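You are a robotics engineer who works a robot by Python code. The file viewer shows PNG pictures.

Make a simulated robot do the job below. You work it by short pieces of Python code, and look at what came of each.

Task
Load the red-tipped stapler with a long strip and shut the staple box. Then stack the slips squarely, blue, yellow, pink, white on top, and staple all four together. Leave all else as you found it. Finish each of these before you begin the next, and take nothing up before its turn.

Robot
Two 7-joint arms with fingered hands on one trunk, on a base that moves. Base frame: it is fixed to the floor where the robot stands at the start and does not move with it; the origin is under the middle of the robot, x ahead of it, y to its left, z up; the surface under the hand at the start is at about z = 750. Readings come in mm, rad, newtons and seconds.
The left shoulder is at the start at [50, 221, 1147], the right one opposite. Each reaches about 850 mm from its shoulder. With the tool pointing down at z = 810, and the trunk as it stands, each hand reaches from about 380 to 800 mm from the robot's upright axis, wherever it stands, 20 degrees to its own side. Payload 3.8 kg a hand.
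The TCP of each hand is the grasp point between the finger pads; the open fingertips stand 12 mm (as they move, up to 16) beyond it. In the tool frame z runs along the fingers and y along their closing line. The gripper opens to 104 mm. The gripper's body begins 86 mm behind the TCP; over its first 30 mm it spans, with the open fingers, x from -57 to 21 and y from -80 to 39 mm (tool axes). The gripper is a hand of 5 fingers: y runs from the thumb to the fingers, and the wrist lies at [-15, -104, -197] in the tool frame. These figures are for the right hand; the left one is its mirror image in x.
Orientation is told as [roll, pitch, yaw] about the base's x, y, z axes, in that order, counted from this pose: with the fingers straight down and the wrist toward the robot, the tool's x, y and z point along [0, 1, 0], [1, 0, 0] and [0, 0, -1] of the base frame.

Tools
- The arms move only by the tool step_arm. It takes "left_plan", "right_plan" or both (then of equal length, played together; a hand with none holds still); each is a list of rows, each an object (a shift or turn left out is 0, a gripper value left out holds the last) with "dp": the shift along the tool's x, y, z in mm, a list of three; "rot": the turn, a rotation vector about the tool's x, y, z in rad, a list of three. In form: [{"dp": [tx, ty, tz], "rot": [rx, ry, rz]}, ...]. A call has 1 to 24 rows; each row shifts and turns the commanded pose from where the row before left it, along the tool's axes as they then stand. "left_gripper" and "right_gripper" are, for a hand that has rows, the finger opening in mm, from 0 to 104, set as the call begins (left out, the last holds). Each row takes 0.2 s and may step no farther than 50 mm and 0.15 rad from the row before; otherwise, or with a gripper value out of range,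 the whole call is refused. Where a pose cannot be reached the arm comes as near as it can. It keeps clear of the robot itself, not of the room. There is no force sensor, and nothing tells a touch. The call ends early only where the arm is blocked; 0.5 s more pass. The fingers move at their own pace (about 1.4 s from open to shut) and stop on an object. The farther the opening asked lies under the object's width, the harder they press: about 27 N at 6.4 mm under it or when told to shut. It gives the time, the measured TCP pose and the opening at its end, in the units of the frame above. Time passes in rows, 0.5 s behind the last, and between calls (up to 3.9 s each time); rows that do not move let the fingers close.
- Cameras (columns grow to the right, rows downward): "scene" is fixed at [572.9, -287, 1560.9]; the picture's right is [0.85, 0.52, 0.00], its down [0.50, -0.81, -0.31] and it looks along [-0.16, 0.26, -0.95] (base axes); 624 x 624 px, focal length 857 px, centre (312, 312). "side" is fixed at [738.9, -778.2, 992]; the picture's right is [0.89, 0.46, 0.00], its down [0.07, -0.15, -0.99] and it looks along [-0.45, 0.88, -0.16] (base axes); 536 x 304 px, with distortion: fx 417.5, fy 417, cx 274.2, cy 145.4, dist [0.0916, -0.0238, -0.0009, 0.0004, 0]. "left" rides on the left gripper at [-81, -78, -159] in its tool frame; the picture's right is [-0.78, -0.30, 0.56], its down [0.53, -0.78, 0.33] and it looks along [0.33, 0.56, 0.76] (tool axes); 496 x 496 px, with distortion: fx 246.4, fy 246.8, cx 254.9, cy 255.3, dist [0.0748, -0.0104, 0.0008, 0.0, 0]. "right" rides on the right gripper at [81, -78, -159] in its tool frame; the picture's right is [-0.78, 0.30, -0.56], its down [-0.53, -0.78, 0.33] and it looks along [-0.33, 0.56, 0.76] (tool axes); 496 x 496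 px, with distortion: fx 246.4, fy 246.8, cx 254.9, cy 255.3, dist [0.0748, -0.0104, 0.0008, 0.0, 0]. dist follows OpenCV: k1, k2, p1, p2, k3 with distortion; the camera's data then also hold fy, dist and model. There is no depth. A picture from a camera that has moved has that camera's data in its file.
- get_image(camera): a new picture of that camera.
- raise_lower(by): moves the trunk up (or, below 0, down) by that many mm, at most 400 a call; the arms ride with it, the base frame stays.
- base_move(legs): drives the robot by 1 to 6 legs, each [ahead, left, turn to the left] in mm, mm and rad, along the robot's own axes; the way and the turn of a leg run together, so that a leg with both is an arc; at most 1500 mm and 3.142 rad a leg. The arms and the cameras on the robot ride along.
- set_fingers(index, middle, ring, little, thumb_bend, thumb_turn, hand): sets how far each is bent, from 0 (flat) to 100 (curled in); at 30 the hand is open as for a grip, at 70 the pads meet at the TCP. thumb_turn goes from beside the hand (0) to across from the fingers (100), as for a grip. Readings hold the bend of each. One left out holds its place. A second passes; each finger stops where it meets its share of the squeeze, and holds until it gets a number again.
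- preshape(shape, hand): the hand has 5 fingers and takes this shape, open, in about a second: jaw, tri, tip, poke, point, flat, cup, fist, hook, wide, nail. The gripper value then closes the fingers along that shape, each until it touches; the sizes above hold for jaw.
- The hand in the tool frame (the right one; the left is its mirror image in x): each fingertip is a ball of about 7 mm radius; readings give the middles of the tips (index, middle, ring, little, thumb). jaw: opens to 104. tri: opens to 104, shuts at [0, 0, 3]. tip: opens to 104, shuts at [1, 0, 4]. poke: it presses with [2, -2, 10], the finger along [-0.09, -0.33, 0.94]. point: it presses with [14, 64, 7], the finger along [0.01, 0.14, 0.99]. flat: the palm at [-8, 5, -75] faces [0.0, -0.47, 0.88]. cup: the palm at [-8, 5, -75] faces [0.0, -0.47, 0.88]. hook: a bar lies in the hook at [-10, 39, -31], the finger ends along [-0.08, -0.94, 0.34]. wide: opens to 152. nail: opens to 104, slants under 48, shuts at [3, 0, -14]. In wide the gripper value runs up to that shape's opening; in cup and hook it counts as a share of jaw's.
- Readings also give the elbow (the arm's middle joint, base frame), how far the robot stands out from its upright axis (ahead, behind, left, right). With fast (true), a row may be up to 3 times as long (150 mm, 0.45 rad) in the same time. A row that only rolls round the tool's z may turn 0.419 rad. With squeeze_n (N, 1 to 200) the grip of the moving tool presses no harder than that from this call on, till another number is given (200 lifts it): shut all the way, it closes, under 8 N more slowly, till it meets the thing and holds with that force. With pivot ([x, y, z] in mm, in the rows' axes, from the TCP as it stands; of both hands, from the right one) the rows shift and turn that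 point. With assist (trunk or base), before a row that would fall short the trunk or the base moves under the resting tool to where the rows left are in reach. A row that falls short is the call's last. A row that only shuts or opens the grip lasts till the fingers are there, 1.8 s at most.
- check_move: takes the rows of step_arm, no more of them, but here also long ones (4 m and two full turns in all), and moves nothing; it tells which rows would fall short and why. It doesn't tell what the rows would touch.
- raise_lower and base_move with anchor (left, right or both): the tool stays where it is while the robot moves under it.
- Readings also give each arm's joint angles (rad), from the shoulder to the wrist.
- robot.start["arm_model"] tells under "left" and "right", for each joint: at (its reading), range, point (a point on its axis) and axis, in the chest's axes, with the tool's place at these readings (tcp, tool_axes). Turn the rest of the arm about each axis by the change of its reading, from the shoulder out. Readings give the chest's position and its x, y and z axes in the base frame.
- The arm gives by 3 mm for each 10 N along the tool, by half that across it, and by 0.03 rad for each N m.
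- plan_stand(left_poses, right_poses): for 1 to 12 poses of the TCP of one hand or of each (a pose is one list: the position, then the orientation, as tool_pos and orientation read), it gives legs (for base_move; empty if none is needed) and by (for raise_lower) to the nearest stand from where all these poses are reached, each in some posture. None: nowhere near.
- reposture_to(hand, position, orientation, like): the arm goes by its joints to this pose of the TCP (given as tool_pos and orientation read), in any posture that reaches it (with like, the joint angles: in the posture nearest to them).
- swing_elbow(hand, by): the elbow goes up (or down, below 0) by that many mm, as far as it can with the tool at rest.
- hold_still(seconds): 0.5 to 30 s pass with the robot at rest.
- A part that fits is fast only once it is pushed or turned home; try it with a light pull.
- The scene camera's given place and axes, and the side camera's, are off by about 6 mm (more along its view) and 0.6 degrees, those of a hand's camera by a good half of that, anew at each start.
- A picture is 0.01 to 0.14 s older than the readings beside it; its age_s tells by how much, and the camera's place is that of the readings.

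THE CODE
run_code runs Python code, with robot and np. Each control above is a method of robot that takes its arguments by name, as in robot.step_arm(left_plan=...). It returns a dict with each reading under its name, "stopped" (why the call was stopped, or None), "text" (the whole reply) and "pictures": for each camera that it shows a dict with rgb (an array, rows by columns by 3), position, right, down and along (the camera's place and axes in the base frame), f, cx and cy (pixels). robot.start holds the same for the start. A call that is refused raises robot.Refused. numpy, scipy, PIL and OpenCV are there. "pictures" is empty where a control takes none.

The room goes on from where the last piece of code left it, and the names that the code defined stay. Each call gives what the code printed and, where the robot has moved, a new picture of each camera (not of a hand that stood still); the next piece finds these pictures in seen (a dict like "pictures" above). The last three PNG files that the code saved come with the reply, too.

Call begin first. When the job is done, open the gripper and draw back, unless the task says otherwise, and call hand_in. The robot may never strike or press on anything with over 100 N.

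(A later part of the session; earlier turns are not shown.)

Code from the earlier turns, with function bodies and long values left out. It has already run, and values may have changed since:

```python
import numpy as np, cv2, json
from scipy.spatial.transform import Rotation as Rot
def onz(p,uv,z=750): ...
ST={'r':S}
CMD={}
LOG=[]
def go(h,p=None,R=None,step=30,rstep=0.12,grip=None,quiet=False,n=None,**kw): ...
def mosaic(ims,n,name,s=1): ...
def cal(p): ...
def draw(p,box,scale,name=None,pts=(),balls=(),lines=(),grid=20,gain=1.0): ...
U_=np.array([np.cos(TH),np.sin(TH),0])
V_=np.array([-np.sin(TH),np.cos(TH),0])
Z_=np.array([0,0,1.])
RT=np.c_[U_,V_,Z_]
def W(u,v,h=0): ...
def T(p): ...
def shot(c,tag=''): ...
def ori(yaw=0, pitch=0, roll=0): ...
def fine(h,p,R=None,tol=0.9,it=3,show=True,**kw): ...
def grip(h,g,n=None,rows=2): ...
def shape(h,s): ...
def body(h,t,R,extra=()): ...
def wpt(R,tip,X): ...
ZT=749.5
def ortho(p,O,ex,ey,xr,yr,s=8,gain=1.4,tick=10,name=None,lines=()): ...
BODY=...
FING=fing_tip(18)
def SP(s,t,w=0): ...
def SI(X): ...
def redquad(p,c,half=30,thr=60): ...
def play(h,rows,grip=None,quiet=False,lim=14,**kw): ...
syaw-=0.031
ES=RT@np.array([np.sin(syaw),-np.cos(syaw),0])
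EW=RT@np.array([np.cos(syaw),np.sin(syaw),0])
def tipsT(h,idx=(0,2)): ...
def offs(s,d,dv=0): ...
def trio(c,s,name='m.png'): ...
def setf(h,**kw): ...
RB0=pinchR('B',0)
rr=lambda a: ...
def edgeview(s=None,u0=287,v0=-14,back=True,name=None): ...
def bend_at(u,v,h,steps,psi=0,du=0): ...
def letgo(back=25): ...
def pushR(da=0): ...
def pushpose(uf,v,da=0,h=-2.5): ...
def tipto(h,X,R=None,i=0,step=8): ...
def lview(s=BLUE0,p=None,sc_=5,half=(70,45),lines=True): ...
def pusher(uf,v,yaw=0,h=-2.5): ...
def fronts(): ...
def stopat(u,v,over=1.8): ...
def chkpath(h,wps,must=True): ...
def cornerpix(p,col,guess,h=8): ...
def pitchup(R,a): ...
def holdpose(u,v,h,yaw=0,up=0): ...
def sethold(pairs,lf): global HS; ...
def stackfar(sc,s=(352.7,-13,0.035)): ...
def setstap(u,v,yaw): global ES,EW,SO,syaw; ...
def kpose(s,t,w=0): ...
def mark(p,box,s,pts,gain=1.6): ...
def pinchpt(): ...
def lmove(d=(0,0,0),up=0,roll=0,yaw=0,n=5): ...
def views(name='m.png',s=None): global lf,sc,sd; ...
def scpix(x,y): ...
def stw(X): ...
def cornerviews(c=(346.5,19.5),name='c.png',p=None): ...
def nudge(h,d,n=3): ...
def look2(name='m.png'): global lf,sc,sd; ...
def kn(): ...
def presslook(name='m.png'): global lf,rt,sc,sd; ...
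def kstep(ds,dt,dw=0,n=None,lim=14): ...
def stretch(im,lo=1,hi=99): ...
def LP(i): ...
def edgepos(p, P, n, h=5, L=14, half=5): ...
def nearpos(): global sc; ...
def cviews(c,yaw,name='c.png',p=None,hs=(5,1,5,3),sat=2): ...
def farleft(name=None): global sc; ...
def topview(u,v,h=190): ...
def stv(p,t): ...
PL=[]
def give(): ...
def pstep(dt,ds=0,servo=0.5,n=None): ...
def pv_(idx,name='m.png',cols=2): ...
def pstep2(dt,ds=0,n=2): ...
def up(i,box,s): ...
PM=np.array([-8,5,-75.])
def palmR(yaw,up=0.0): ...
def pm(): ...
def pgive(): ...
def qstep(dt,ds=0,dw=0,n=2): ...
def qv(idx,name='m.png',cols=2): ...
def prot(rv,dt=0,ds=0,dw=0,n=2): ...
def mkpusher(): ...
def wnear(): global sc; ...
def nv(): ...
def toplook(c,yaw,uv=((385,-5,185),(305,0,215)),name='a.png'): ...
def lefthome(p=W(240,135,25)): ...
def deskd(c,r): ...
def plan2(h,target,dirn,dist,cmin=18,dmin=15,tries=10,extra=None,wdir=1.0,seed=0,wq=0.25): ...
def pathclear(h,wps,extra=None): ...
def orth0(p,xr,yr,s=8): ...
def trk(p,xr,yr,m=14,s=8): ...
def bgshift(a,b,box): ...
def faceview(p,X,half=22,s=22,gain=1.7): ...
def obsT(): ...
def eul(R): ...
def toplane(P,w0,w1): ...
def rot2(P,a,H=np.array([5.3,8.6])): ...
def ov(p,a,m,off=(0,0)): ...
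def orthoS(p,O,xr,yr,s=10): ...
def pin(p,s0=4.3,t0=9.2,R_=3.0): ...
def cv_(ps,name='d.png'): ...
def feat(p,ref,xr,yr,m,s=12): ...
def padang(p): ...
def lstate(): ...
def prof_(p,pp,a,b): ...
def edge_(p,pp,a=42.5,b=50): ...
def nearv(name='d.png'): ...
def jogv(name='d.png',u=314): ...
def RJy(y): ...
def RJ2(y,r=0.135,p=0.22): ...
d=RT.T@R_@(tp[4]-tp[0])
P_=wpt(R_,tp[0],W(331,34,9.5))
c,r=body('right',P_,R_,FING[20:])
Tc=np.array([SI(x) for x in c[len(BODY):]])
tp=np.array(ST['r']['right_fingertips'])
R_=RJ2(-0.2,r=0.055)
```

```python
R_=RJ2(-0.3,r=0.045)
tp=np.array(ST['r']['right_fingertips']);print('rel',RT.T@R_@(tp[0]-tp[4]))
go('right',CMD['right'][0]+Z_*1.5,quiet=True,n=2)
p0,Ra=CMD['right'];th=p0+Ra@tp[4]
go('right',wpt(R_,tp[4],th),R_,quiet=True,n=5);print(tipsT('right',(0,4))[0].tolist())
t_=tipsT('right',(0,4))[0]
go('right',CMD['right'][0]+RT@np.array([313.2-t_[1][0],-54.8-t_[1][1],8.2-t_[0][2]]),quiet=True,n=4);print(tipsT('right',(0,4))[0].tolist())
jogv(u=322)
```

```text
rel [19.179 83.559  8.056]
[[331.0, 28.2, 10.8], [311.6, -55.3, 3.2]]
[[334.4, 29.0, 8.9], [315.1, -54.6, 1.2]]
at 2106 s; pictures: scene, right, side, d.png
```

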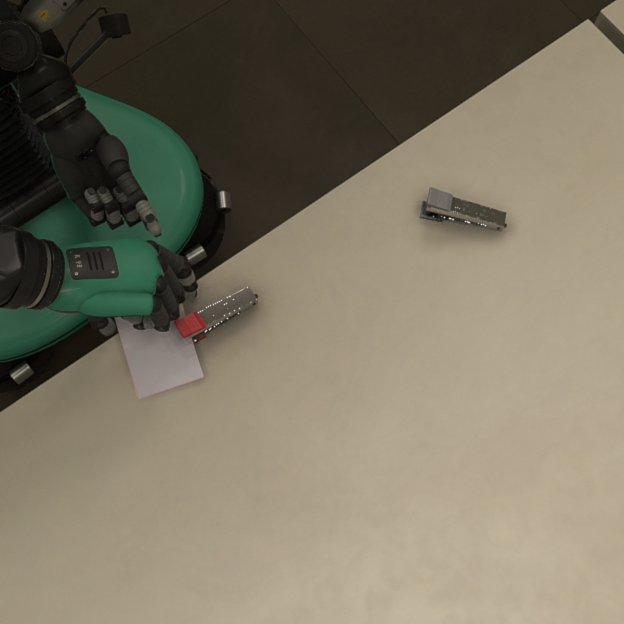

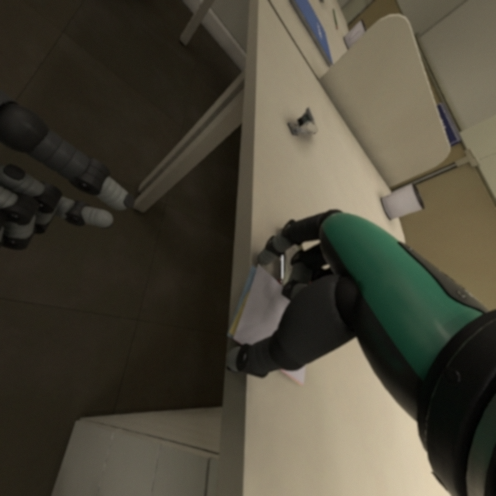

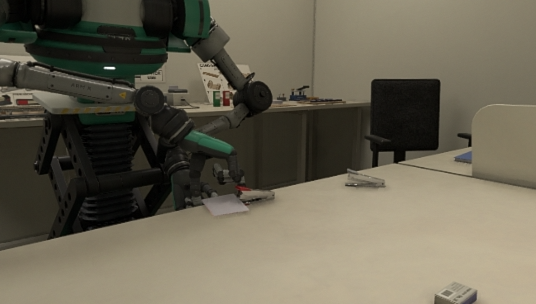

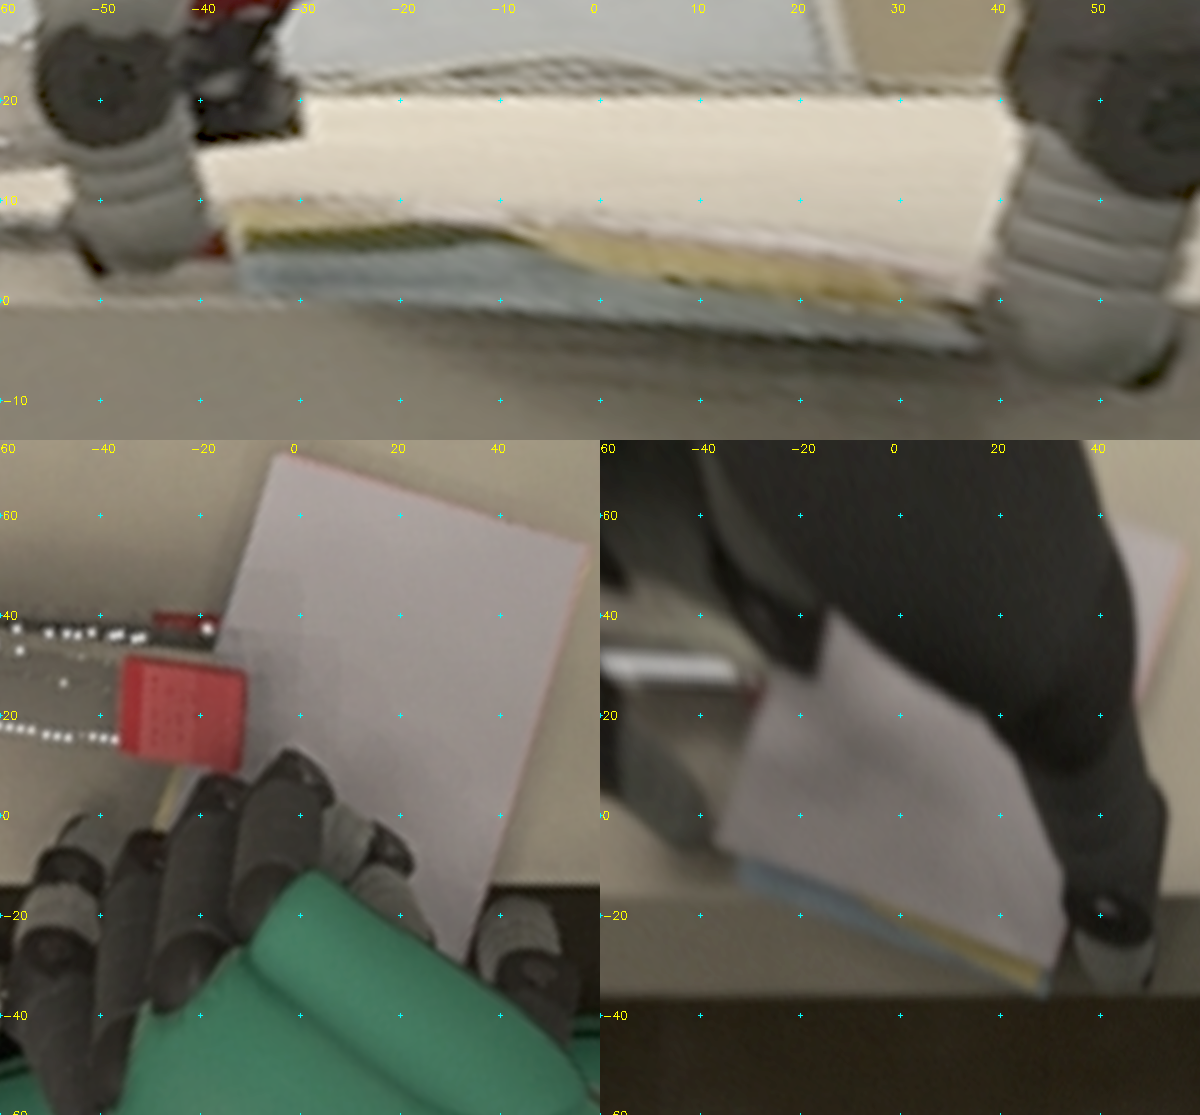

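```python
ims=[]
for b in(47,48,49,50):
    setf('right',index=b);t_=tipsT('right',(0,4))[0];print(b,t_.tolist(),round(np.linalg.norm(t_[0]-t_[1]),1))
    l=shot('left');ims.append(ortho(l,W(322,-12,0),-V_,Z_,(-55,55),(-10,18),s=9,gain=1.8,tick=10))
mosaic(ims,2,'e.png');jogv(u=322)
```

```text
47 [[334.1, 27.7, 9.6], [314.9, -55.4, 0.3]] 85.8
48 [[334.8, 26.9, 8.4], [315.1, -55.5, 0.9]] 85.1
49 [[333.6, 28.2, 8.5], [315.5, -55.9, 1.2]] 86.3
50 [[331.6, 26.0, 8.7], [315.4, -55.9, 1.5]] 83.8
at 2111 s; pictures: scene, side, e.png, d.png
```

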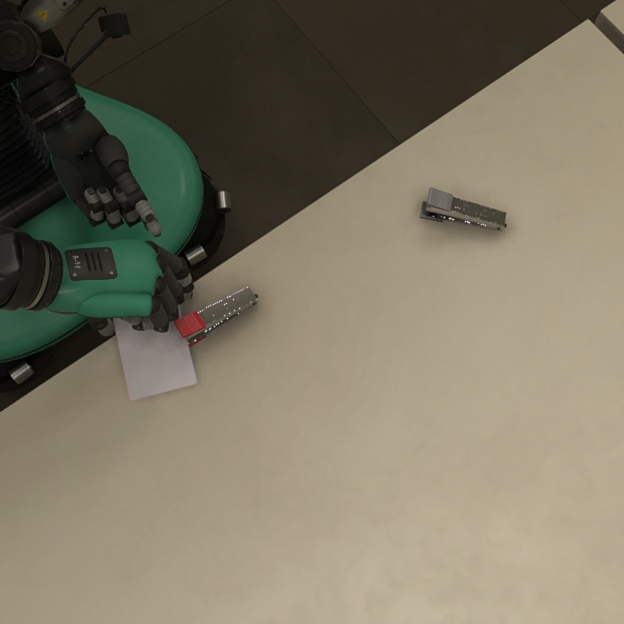

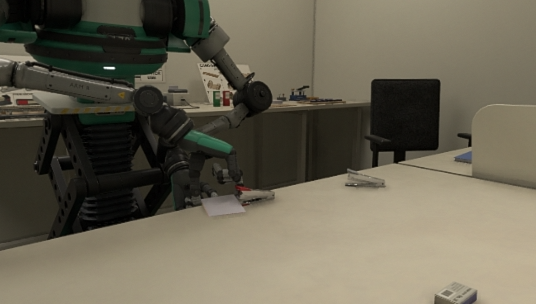

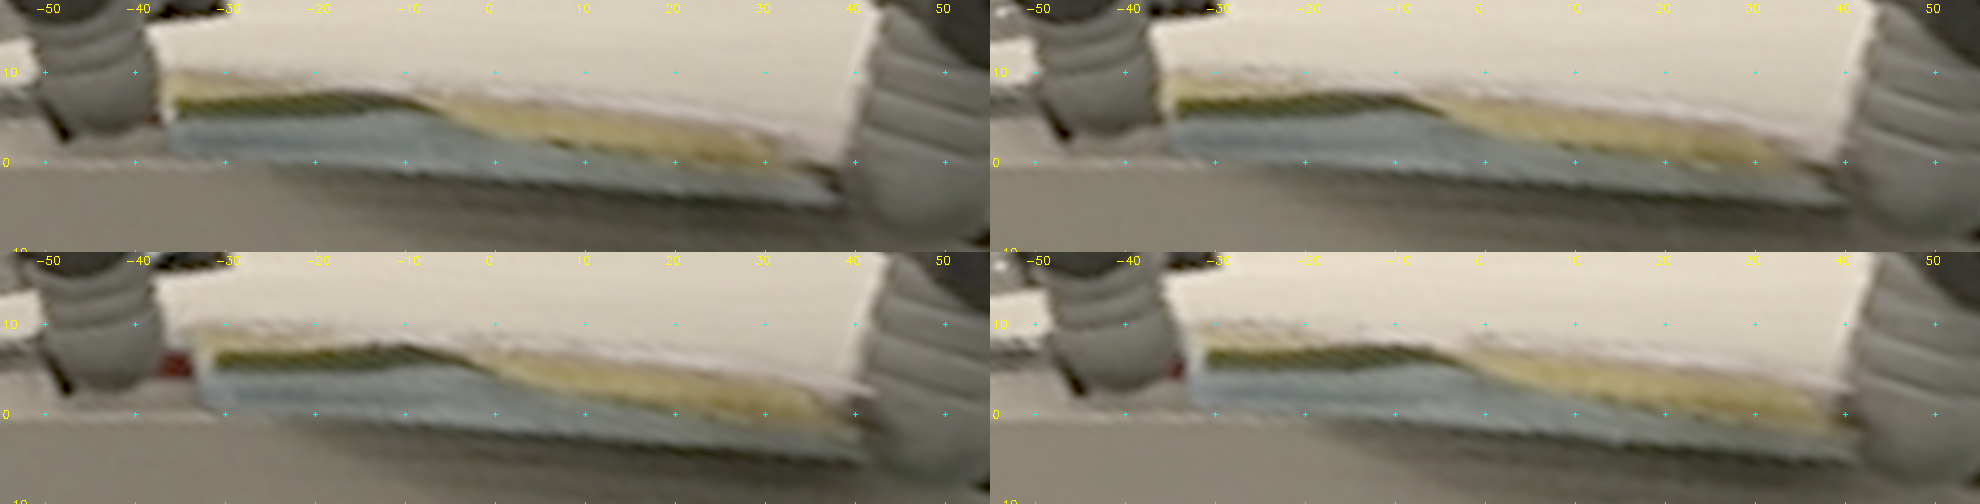

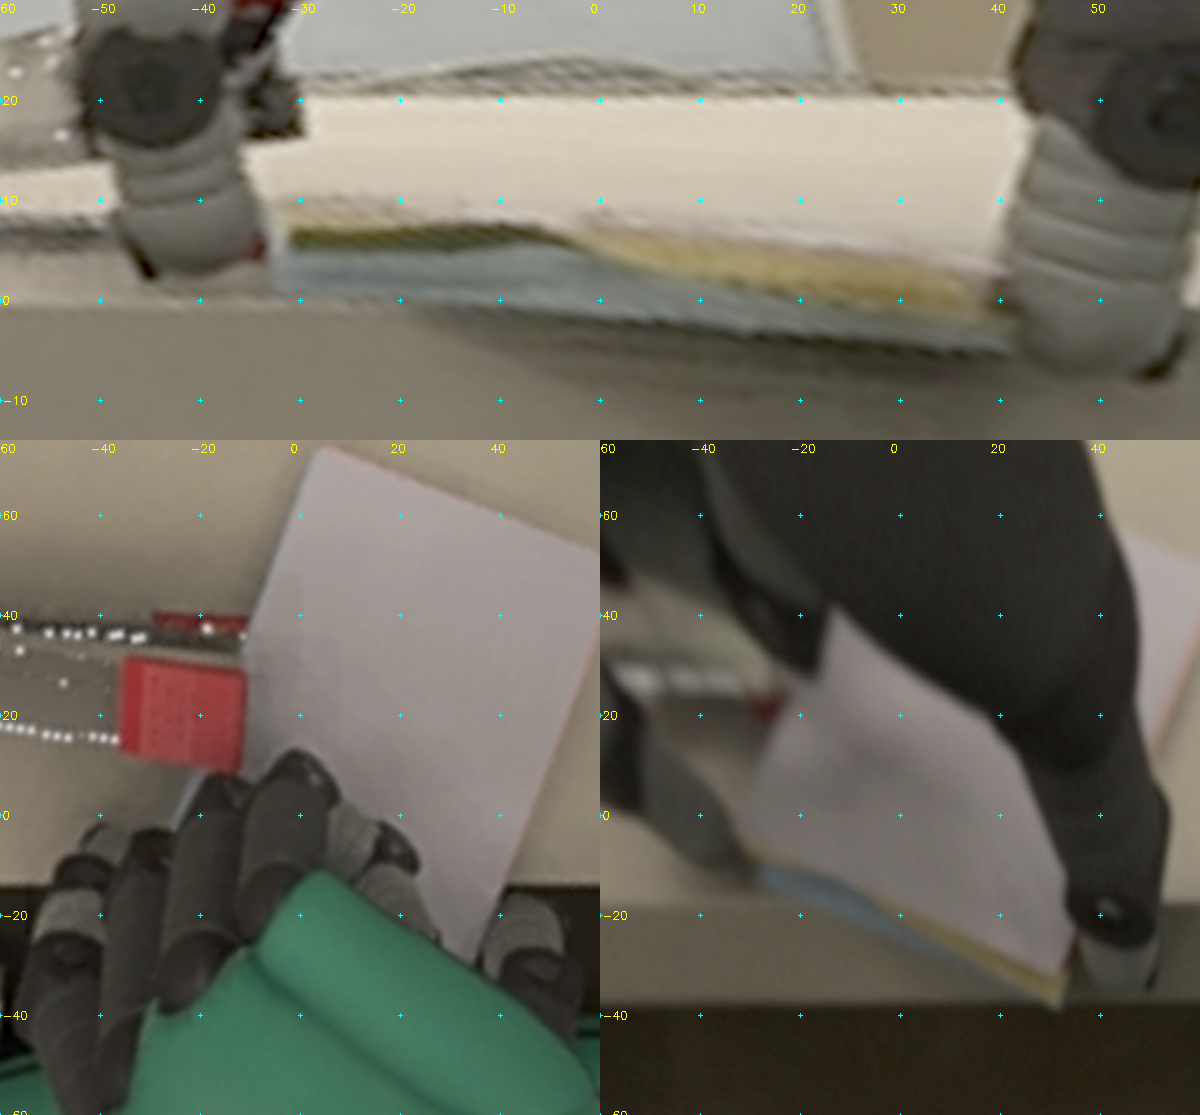

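```python
setf('right',index=38);print(tipsT('right',(0,4))[0].tolist())
go('right',CMD['right'][0]-V_*5+Z_*2,quiet=True,n=3)
go('right',CMD['right'][0]+Z_*30-U_*10,quiet=True,n=6)
wps=[(W(285,-60,90),ori(np.pi/2-0.2)),(W(290,-290,140),ori(np.pi/2-0.12))];pathclear('right',wps);chkpath('right',wps)
for p_,R_ in wps: go('right',p_,R_,quiet=True,step=25)
go('left',W(240,100,25),quiet=True,step=25)
s=shot('scene');ortho(s,W(350,-20,3),-V_,U_,(-110,70),(-55,75),s=7,gain=1.1,tick=10,name='e.png')
tv=toplook((360,-31),-0.37,uv=((390,-15,150),(305,-15,150)),name='d.png')
```

```text
[[336.8, 39.4, 9.2], [315.1, -54.9, 0.2]]
 leg ikerr 0.0 margin 0.64 other 131 desk 48 obs 33 [ 1.3   0.75 -1.42  1.88  1.44 -0.91 -0.32]
 leg ikerr 0.0 margin 0.58 other 170 desk 90 obs 79 [ 1.01  1.25 -0.93  1.85  1.89 -1.21 -1.  ]
6 every row is in reach
8 every row is in reach
at 2131 s; pictures: scene, right, left, side, e.png, d.png
```

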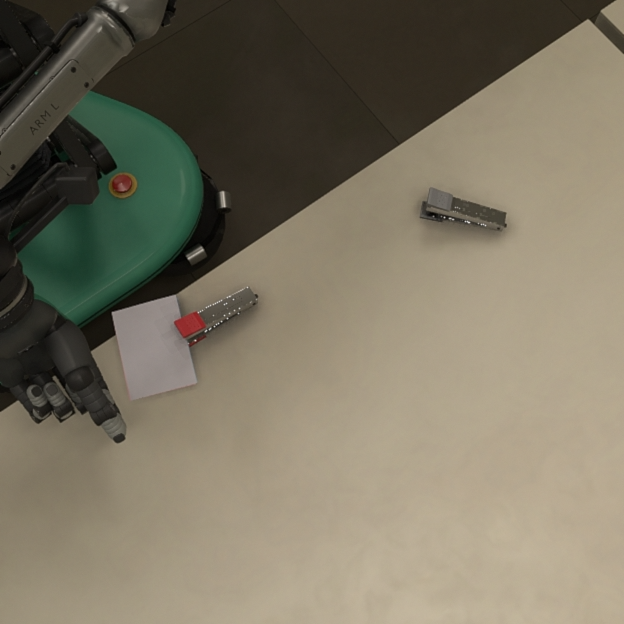

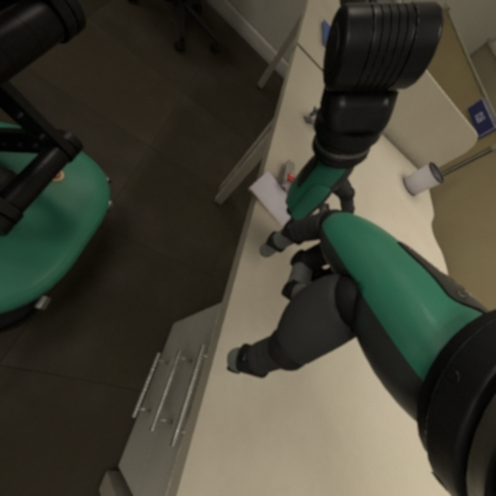

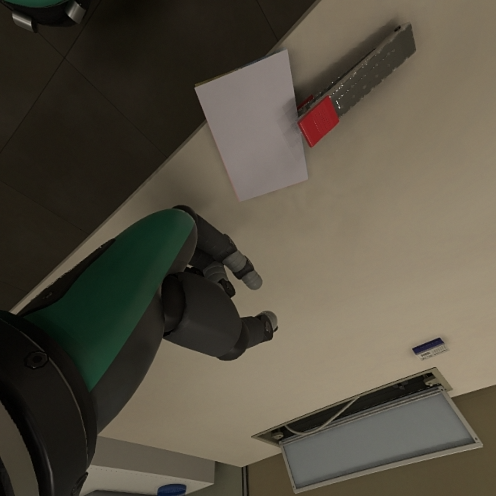

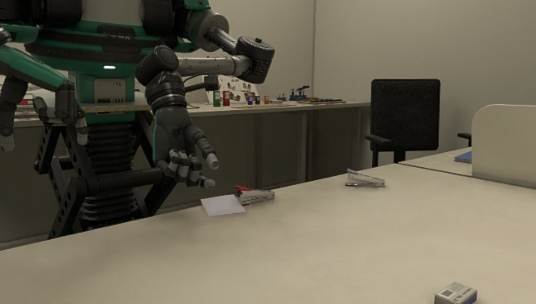

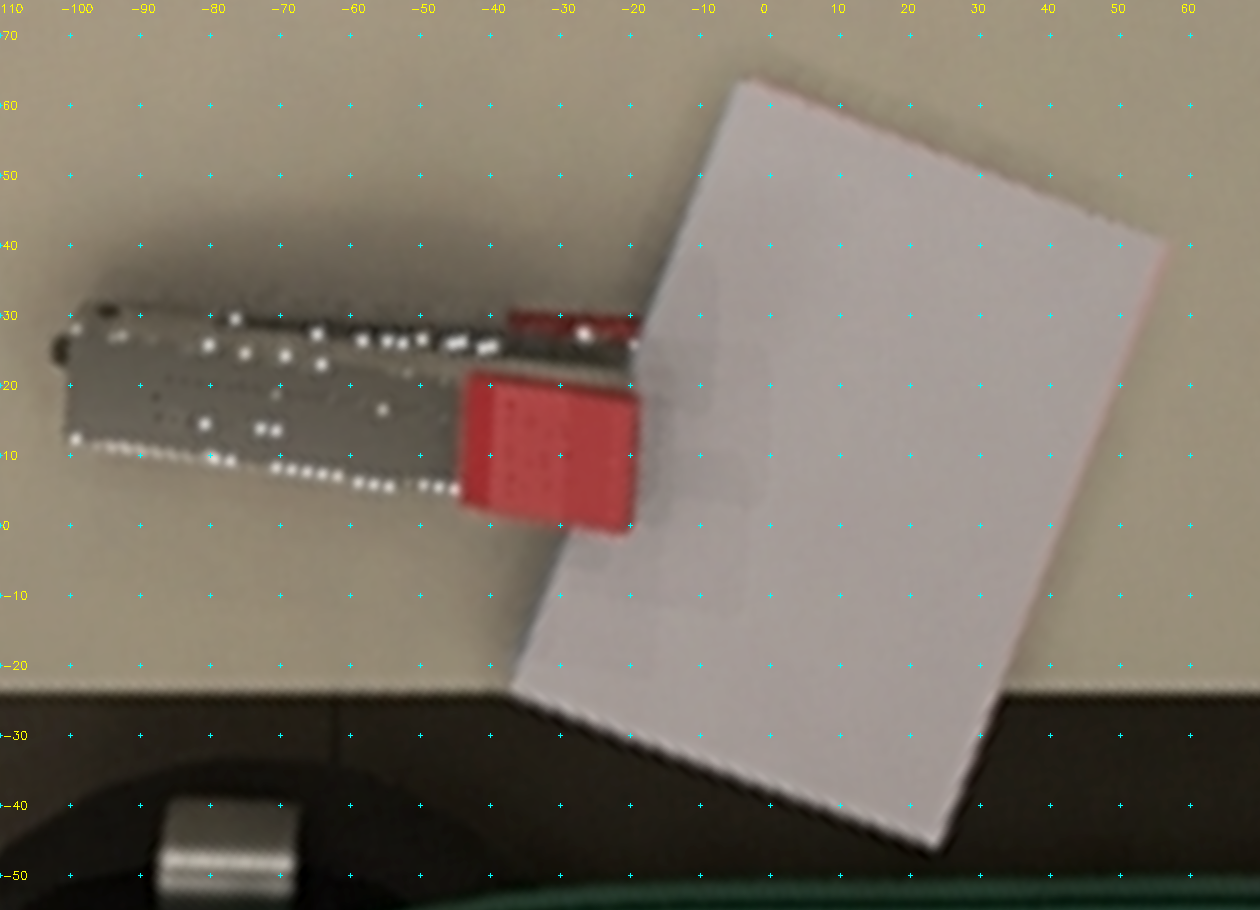

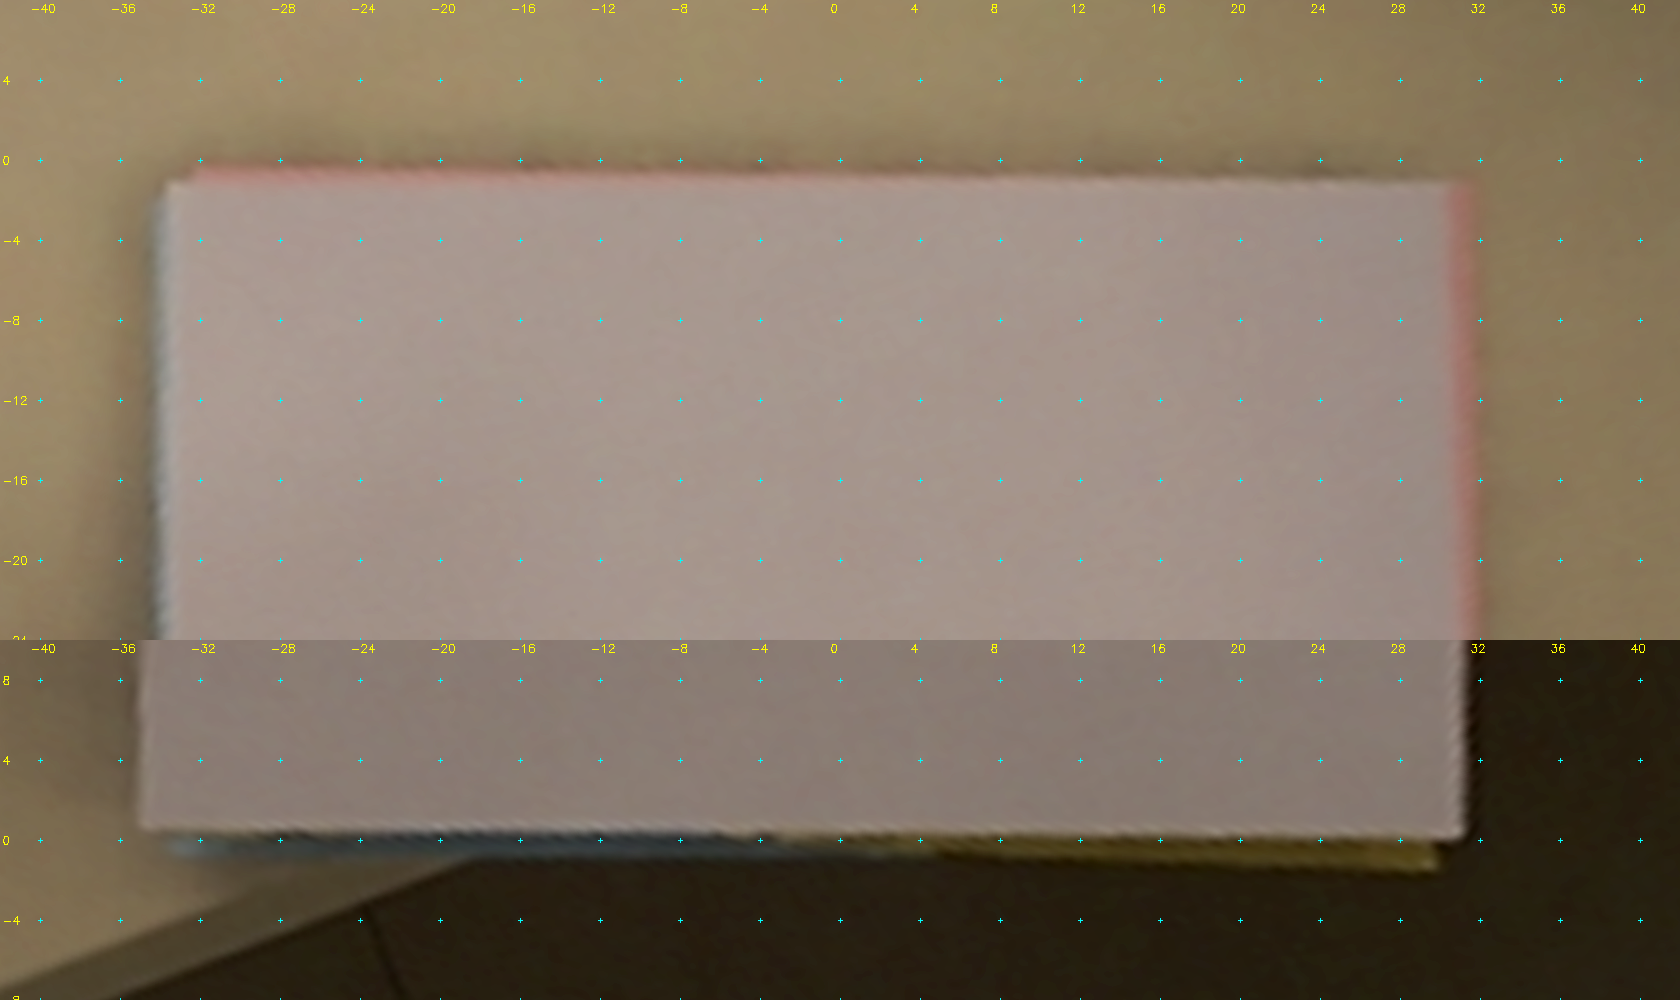

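```python
tpF=LOG[1671]['tips'];fv=np.array([0,np.cos(0.4906),np.sin(0.4906)]);nv_=np.array([0,-np.sin(0.4906),np.cos(0.4906)]);xv=np.array([1.,0,0])
PF=lambda X:np.c_[(X-PM)@fv,(X-PM)@xv,(X-PM)@nv_].round(1)
print(tpF,PF(tpF));print(np.c_[PF(np.array(BODY)[:,:3]),np.array(BODY)[:,3]])
lefthome(W(240,135,25))
ids=[i for i in range(1630,1712) if LOG[i]['cam']=='side'];print(ids)
mosaic([ortho(PL[50],SP(0,0,-8),ES,Z_,(-70,230),(-25,90),s=6,gain=1.7,tick=20),ortho(PL[33],SP(0,0,-8),ES,Z_,(-70,230),(-25,90),s=6,gain=1.7,tick=20)],1,'d.png')
mosaic([draw(LOG[i],(130,130,330,240),5,grid=0,gain=1.4) for i in ids[-4:]],2,'e.png') if ids else None
```

```text
[[ 12.1  95.  -23.5]
 [-10.3 105.9 -19. ]
 [-33.4  97.2 -24.4]
 [-55.2  75.6 -36.1]
 [102.4  -6.4 -74.5]] [[103.6  20.1   3. ]
 [115.4  -2.3   1.9]
 [105.2 -25.4   1.2]
 [ 80.6 -47.2   1. ]
 [ -9.8 110.4   5.8]]
[[-153.6   -7.   -56.3   48. ]
 [-120.7   -7.   -45.5   42. ]
 [ -92.1   -7.   -30.2   38. ]
 [ -62.9   10.   -11.7   22. ]
 [ -35.2   10.   -12.9   21. ]
 [ -13.4   10.   -14.4   19. ]
 [   6.8   10.   -14.9   16. ]
 [ -62.9  -10.   -11.7   22. ]
 [ -35.2  -10.   -12.9   21. ]
 [ -13.4  -10.   -14.4   19. ]
 [   6.8  -10.   -14.9   16. ]
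 [ -62.9  -30.   -11.7   22. ]
 [ -35.2  -30.   -12.9   21. ]
 [ -13.4  -30.   -14.4   19. ]
 [   6.8  -30.   -14.9   16. ]
 [-123.7   93.   -40.5   23. ]
 [-114.2   68.   -37.6   10. ]
 [-105.6   48.   -34.3   10. ]]
8 every row is in reach
[1632, 1649, 1660, 1680, 1693]
at 2136 s; pictures: scene, left, side, d.png, e.png
```

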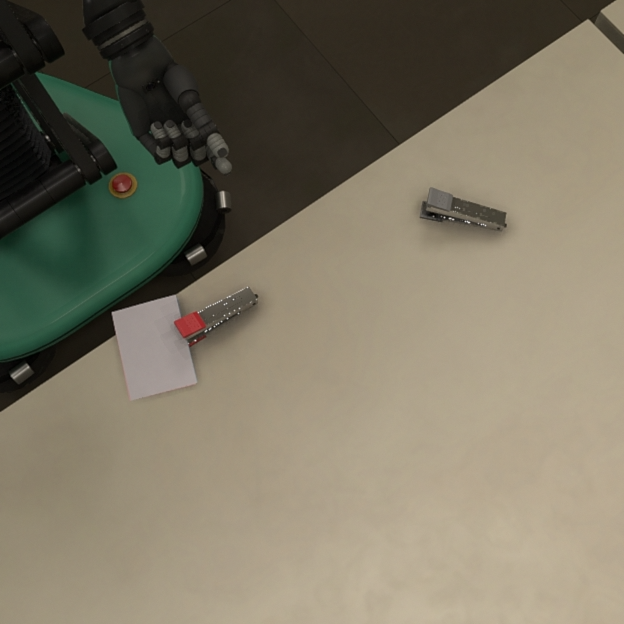

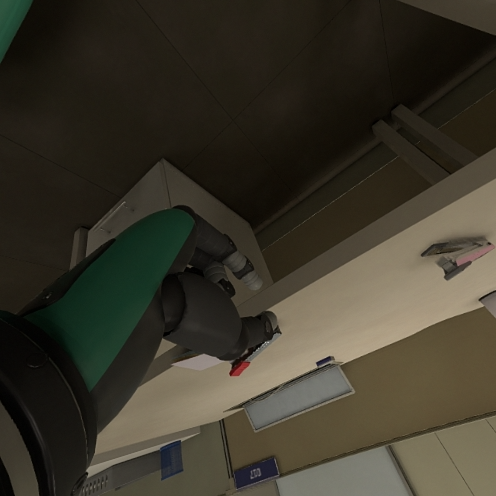

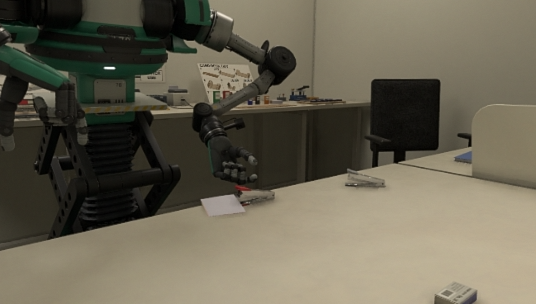

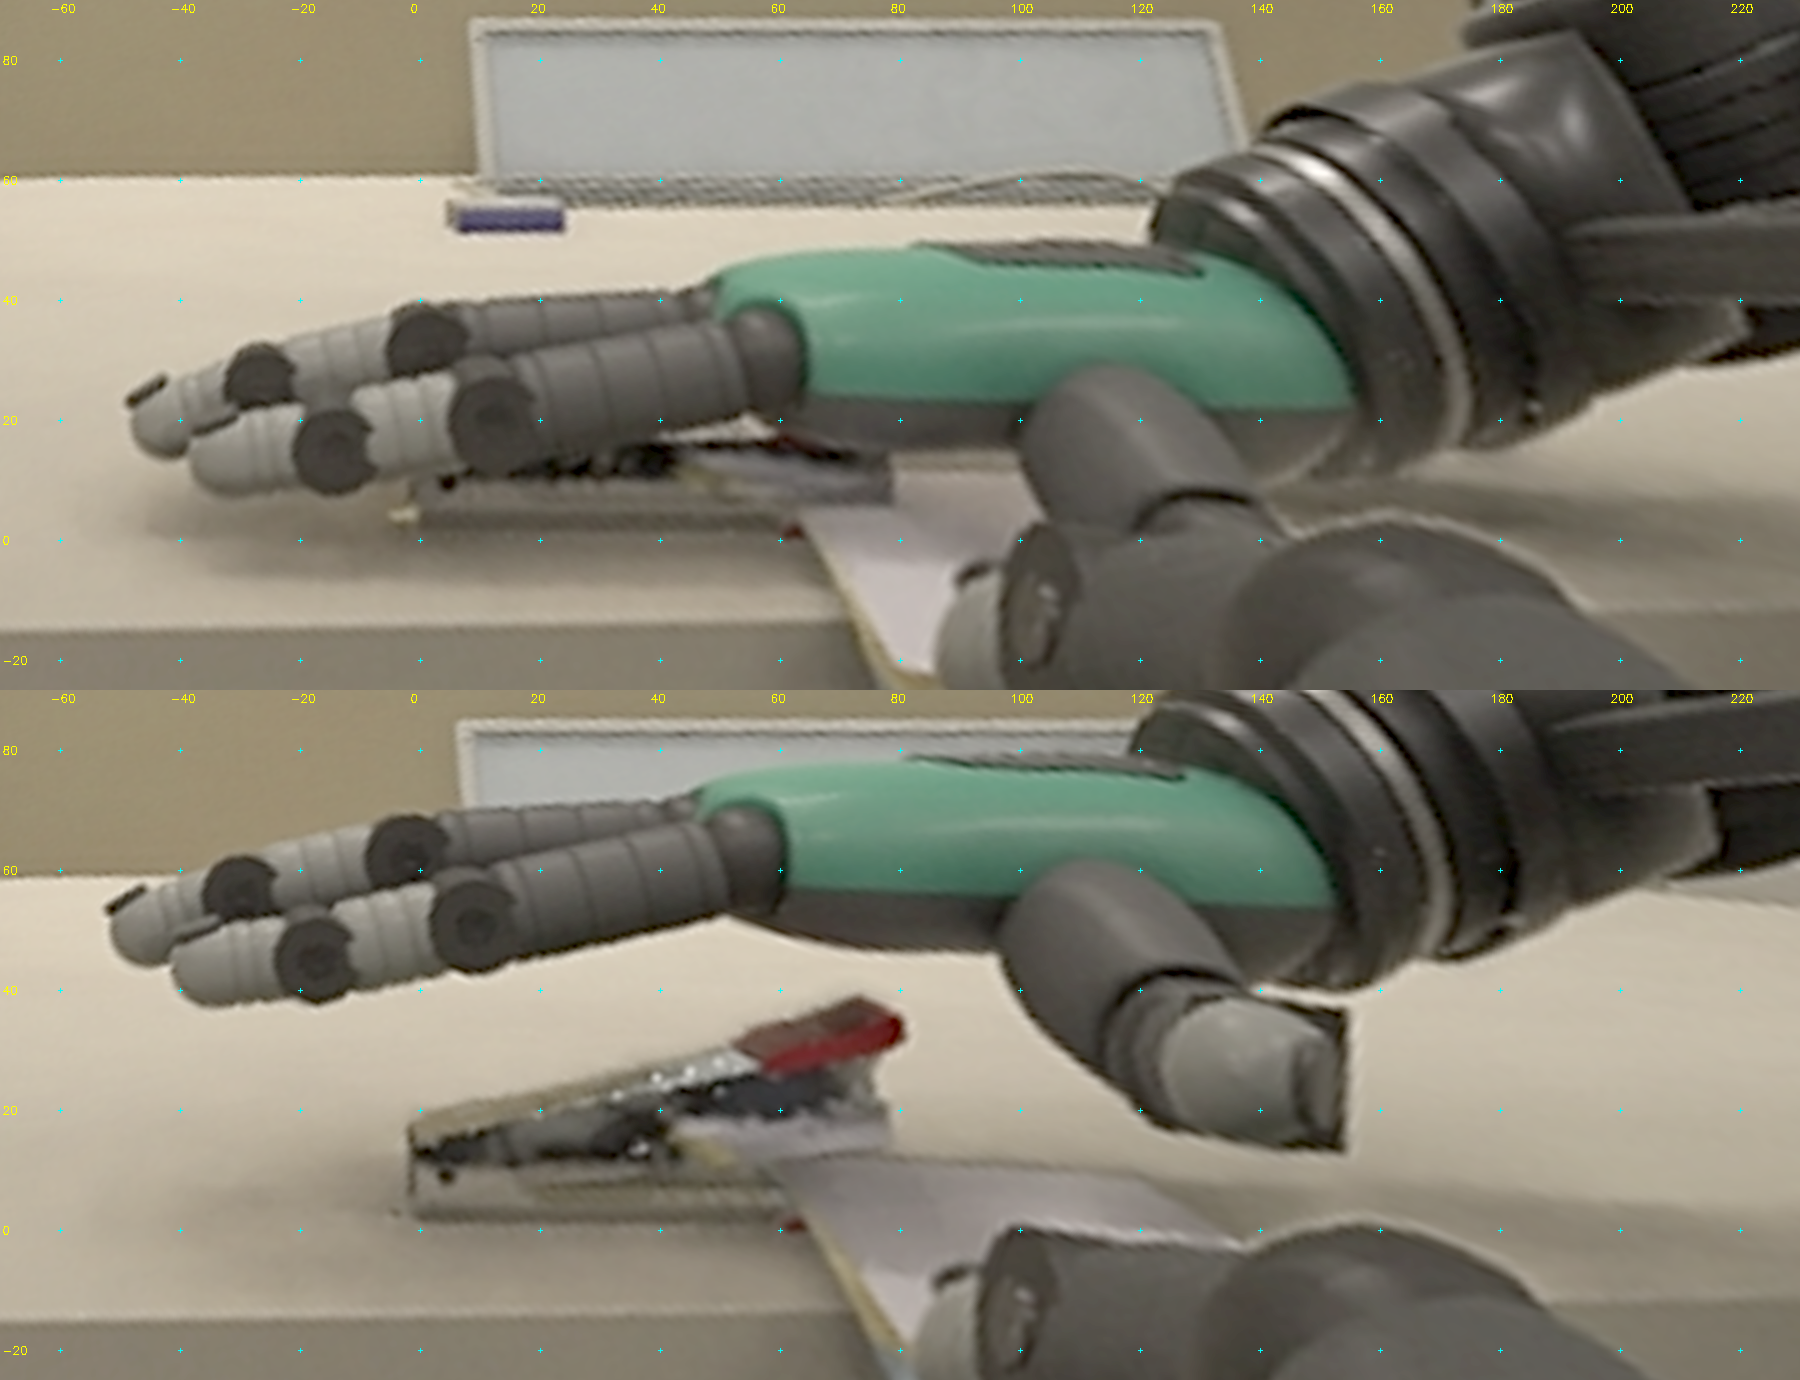

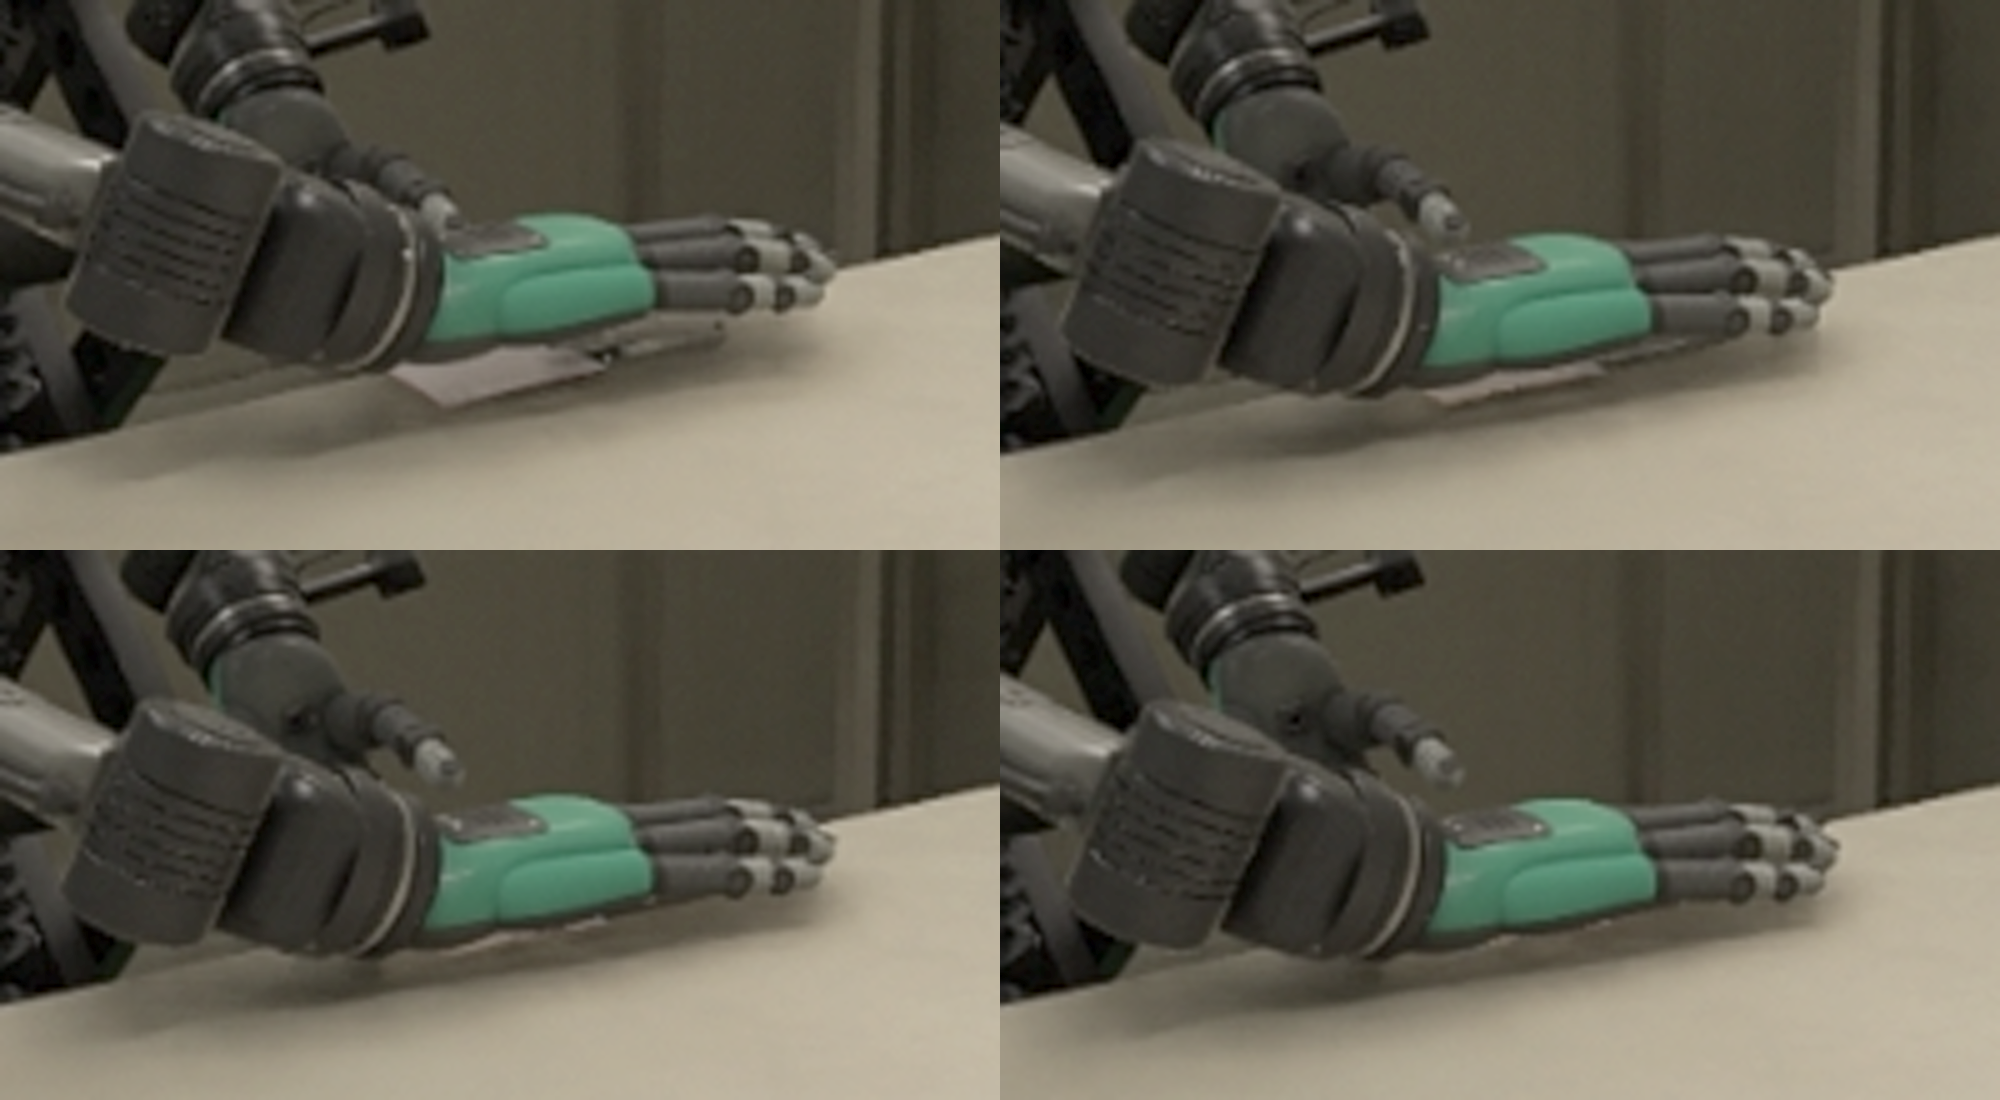

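```python
s=shot('scene');old=cal(LOG[1767])
def padc(p): return T(onz(p,redquad(p,SP(70,32),half=22),ZT+32))
def tailc(p):
    im=ortho(p,SP(0,0,0)+Z_*12,ES,EW,(-12,40),(-16,16),s=8,gain=1,tick=10000).astype(np.float32);return im
print(padc(old),padc(s))
mosaic([stv(old,15),stv(s,15)],1,'e.png')
play('left',[{'dp':[0,0,0]}],quiet=True,squeeze_n=30);shape('left','tip');grip('left',40,30,rows=6)
RG=ori(syaw)
wps=[(W(300,100,110),Rot.from_matrix([RB0,RG]).mean().as_matrix()),(SP(30,80,1),RG),(SP(30,45,1),RG)];pathclear('left',wps);chkpath('left',wps)
for p_,R_ in wps: go('left',p_,R_,quiet=True,step=20)
t_,p=tipsT('left',(0,4));print(t_)
mosaic([stv(p,15),stv(p,3)],1,'d.png')
```

```text
[370.179  12.217  32.   ] [370.402   9.819  32.   ]
left gap 39.9 tips [[-0.2, 27.0, 3.7], [9.2, -4.1, -46.4], [25.3, -6.5, -55.3], [36.1, -7.7, -61.3], [0.0, -27.8, 2.7]] bend [54.0, 93.0, 95.0, 96.0, 54.0, 100.0]
 leg ikerr 0.0 margin 0.21 other 251 desk 72 obs 80 [ 0.49  0.51 -0.8   2.23 -0.06 -1.67 -0.68]
 leg ikerr 0.0 margin 0.31 other 192 desk 68 obs 33 [ 0.53  0.27 -0.51  1.89  0.13 -1.52  0.51]
 leg ikerr 0.0 margin 0.54 other 188 desk 33 obs -1 [ 0.51  0.33 -0.57  1.84  0.14 -1.42  0.57]
13 every row is in reach
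[[398.5  53.6  39.5]
 [343.7  55.9  40.7]]
at 2147 s; pictures: scene, left, side, e.png, d.png
```

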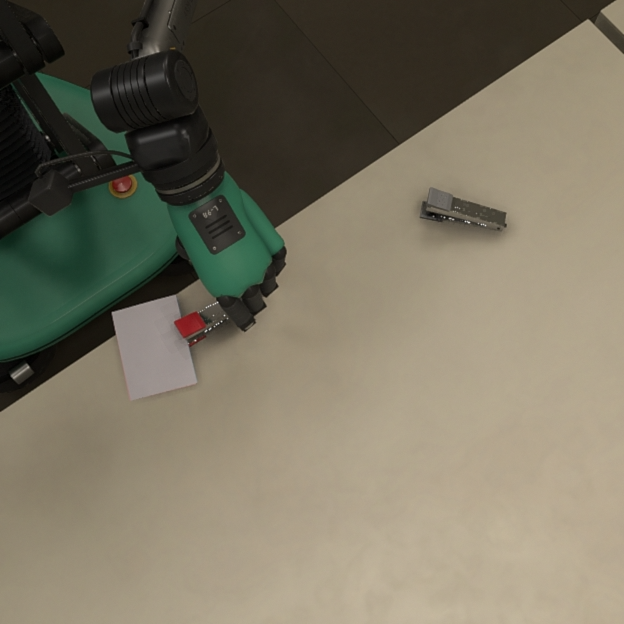

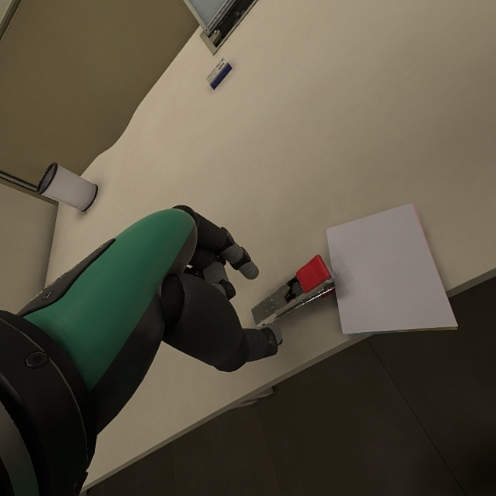

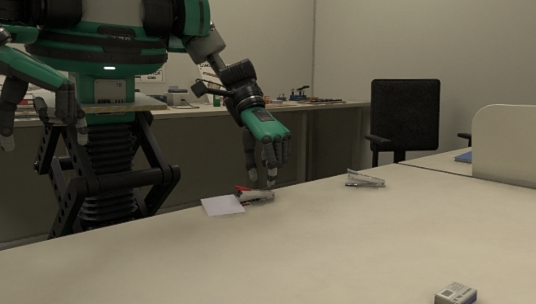

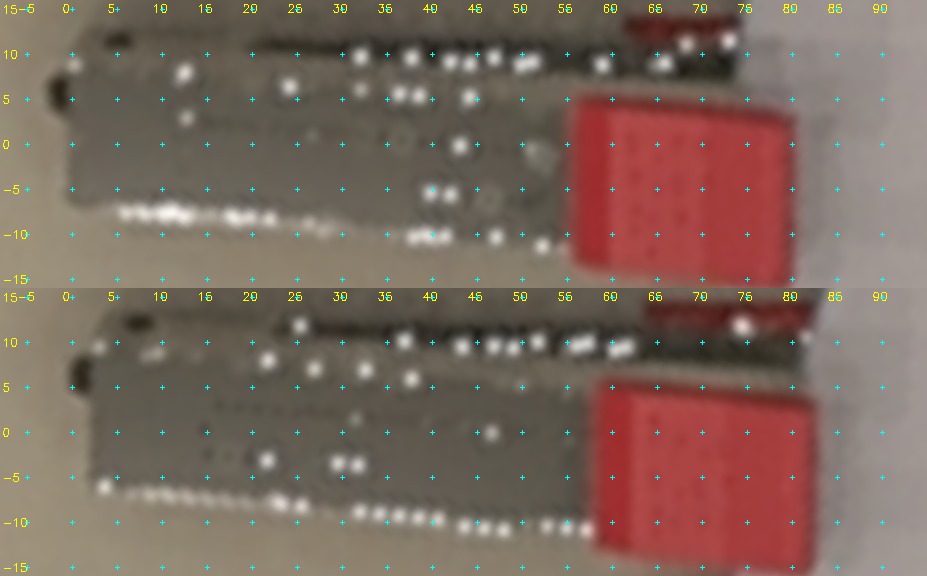

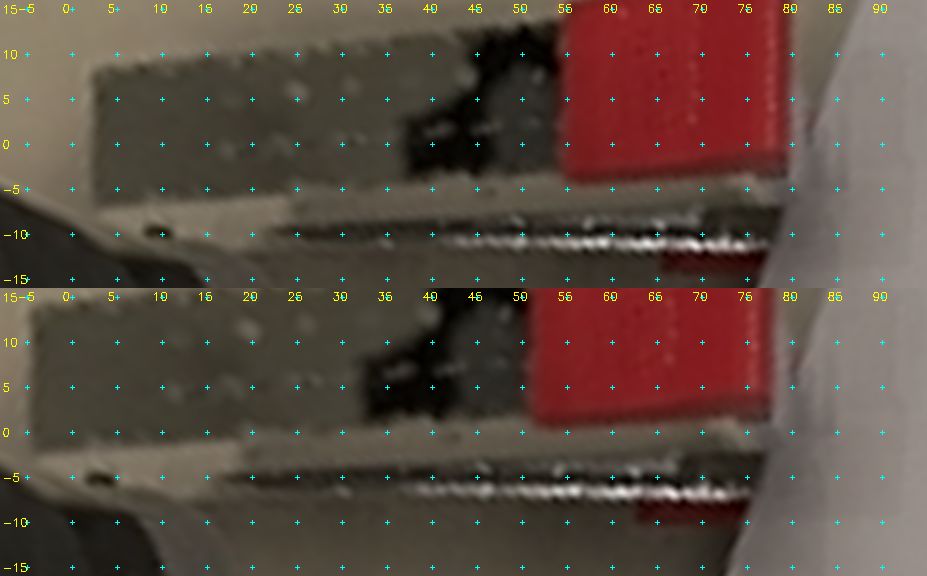

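```python
setstap(373.3,78.3,-0.048);RG=ori(syaw);MGL=np.array([0,0,3.3])
fine('left',wpt(RG,MGL,SP(30,15,0)),RG,step=8)
t_,p=tipsT('left',(0,4));print(SI(p['B'][[0,4]]))
grip('left',22,5,rows=6);grip('left',5,5,rows=8)
t_,p=tipsT('left',(0,4));print(SI(p['B'][[0,4]]))
def both2(name='d.png'):
    s=shot('scene');l=shot('left')
    mosaic([ortho(s,W(355,-20,3),-V_,U_,(-75,75),(-62,72),s=6,gain=1.1,tick=10),ortho(l,W(355,-20,4),-V_,U_,(-75,75),(-62,72),s=6,gain=1.3,tick=10)],2,name);return s,l
both2('e.png')
go('left',CMD['left'][0]+ES*8,quiet=True,n=6);both2()
```

```text
left at [371.028  48.026  18.059] err [-0.833 -0.309 -0.241] 0.005 k 3 gap 39.9 q [ 0.53  0.39 -0.66  1.8   0.16 -1.34  0.66]
[[ 30.5  14.3  26.2]
 [ 30.4  15.4 -28.6]]
left gap 20.6 tips [[0.0, 17.5, 4.7], [8.9, -2.8, -47.9], [25.3, -6.5, -55.3], [36.6, -7.4, -61.6], [-0.1, -18.9, 3.2]] bend [60.0, 93.0, 95.0, 96.0, 62.0, 100.0]
left gap 9.9 tips [[-0.8, 13.8, 4.6], [7.8, -2.5, -57.0], [25.3, -5.6, -64.0], [37.1, -6.3, -70.3], [0.4, -14.4, 2.9]] bend [65.0, 99.0, 100.0, 100.0, 66.0, 100.0]
[[ 31.   13.4  13.2]
 [ 29.9  15.2 -15. ]]
at 2155 s; pictures: scene, left, side, e.png, d.png
```

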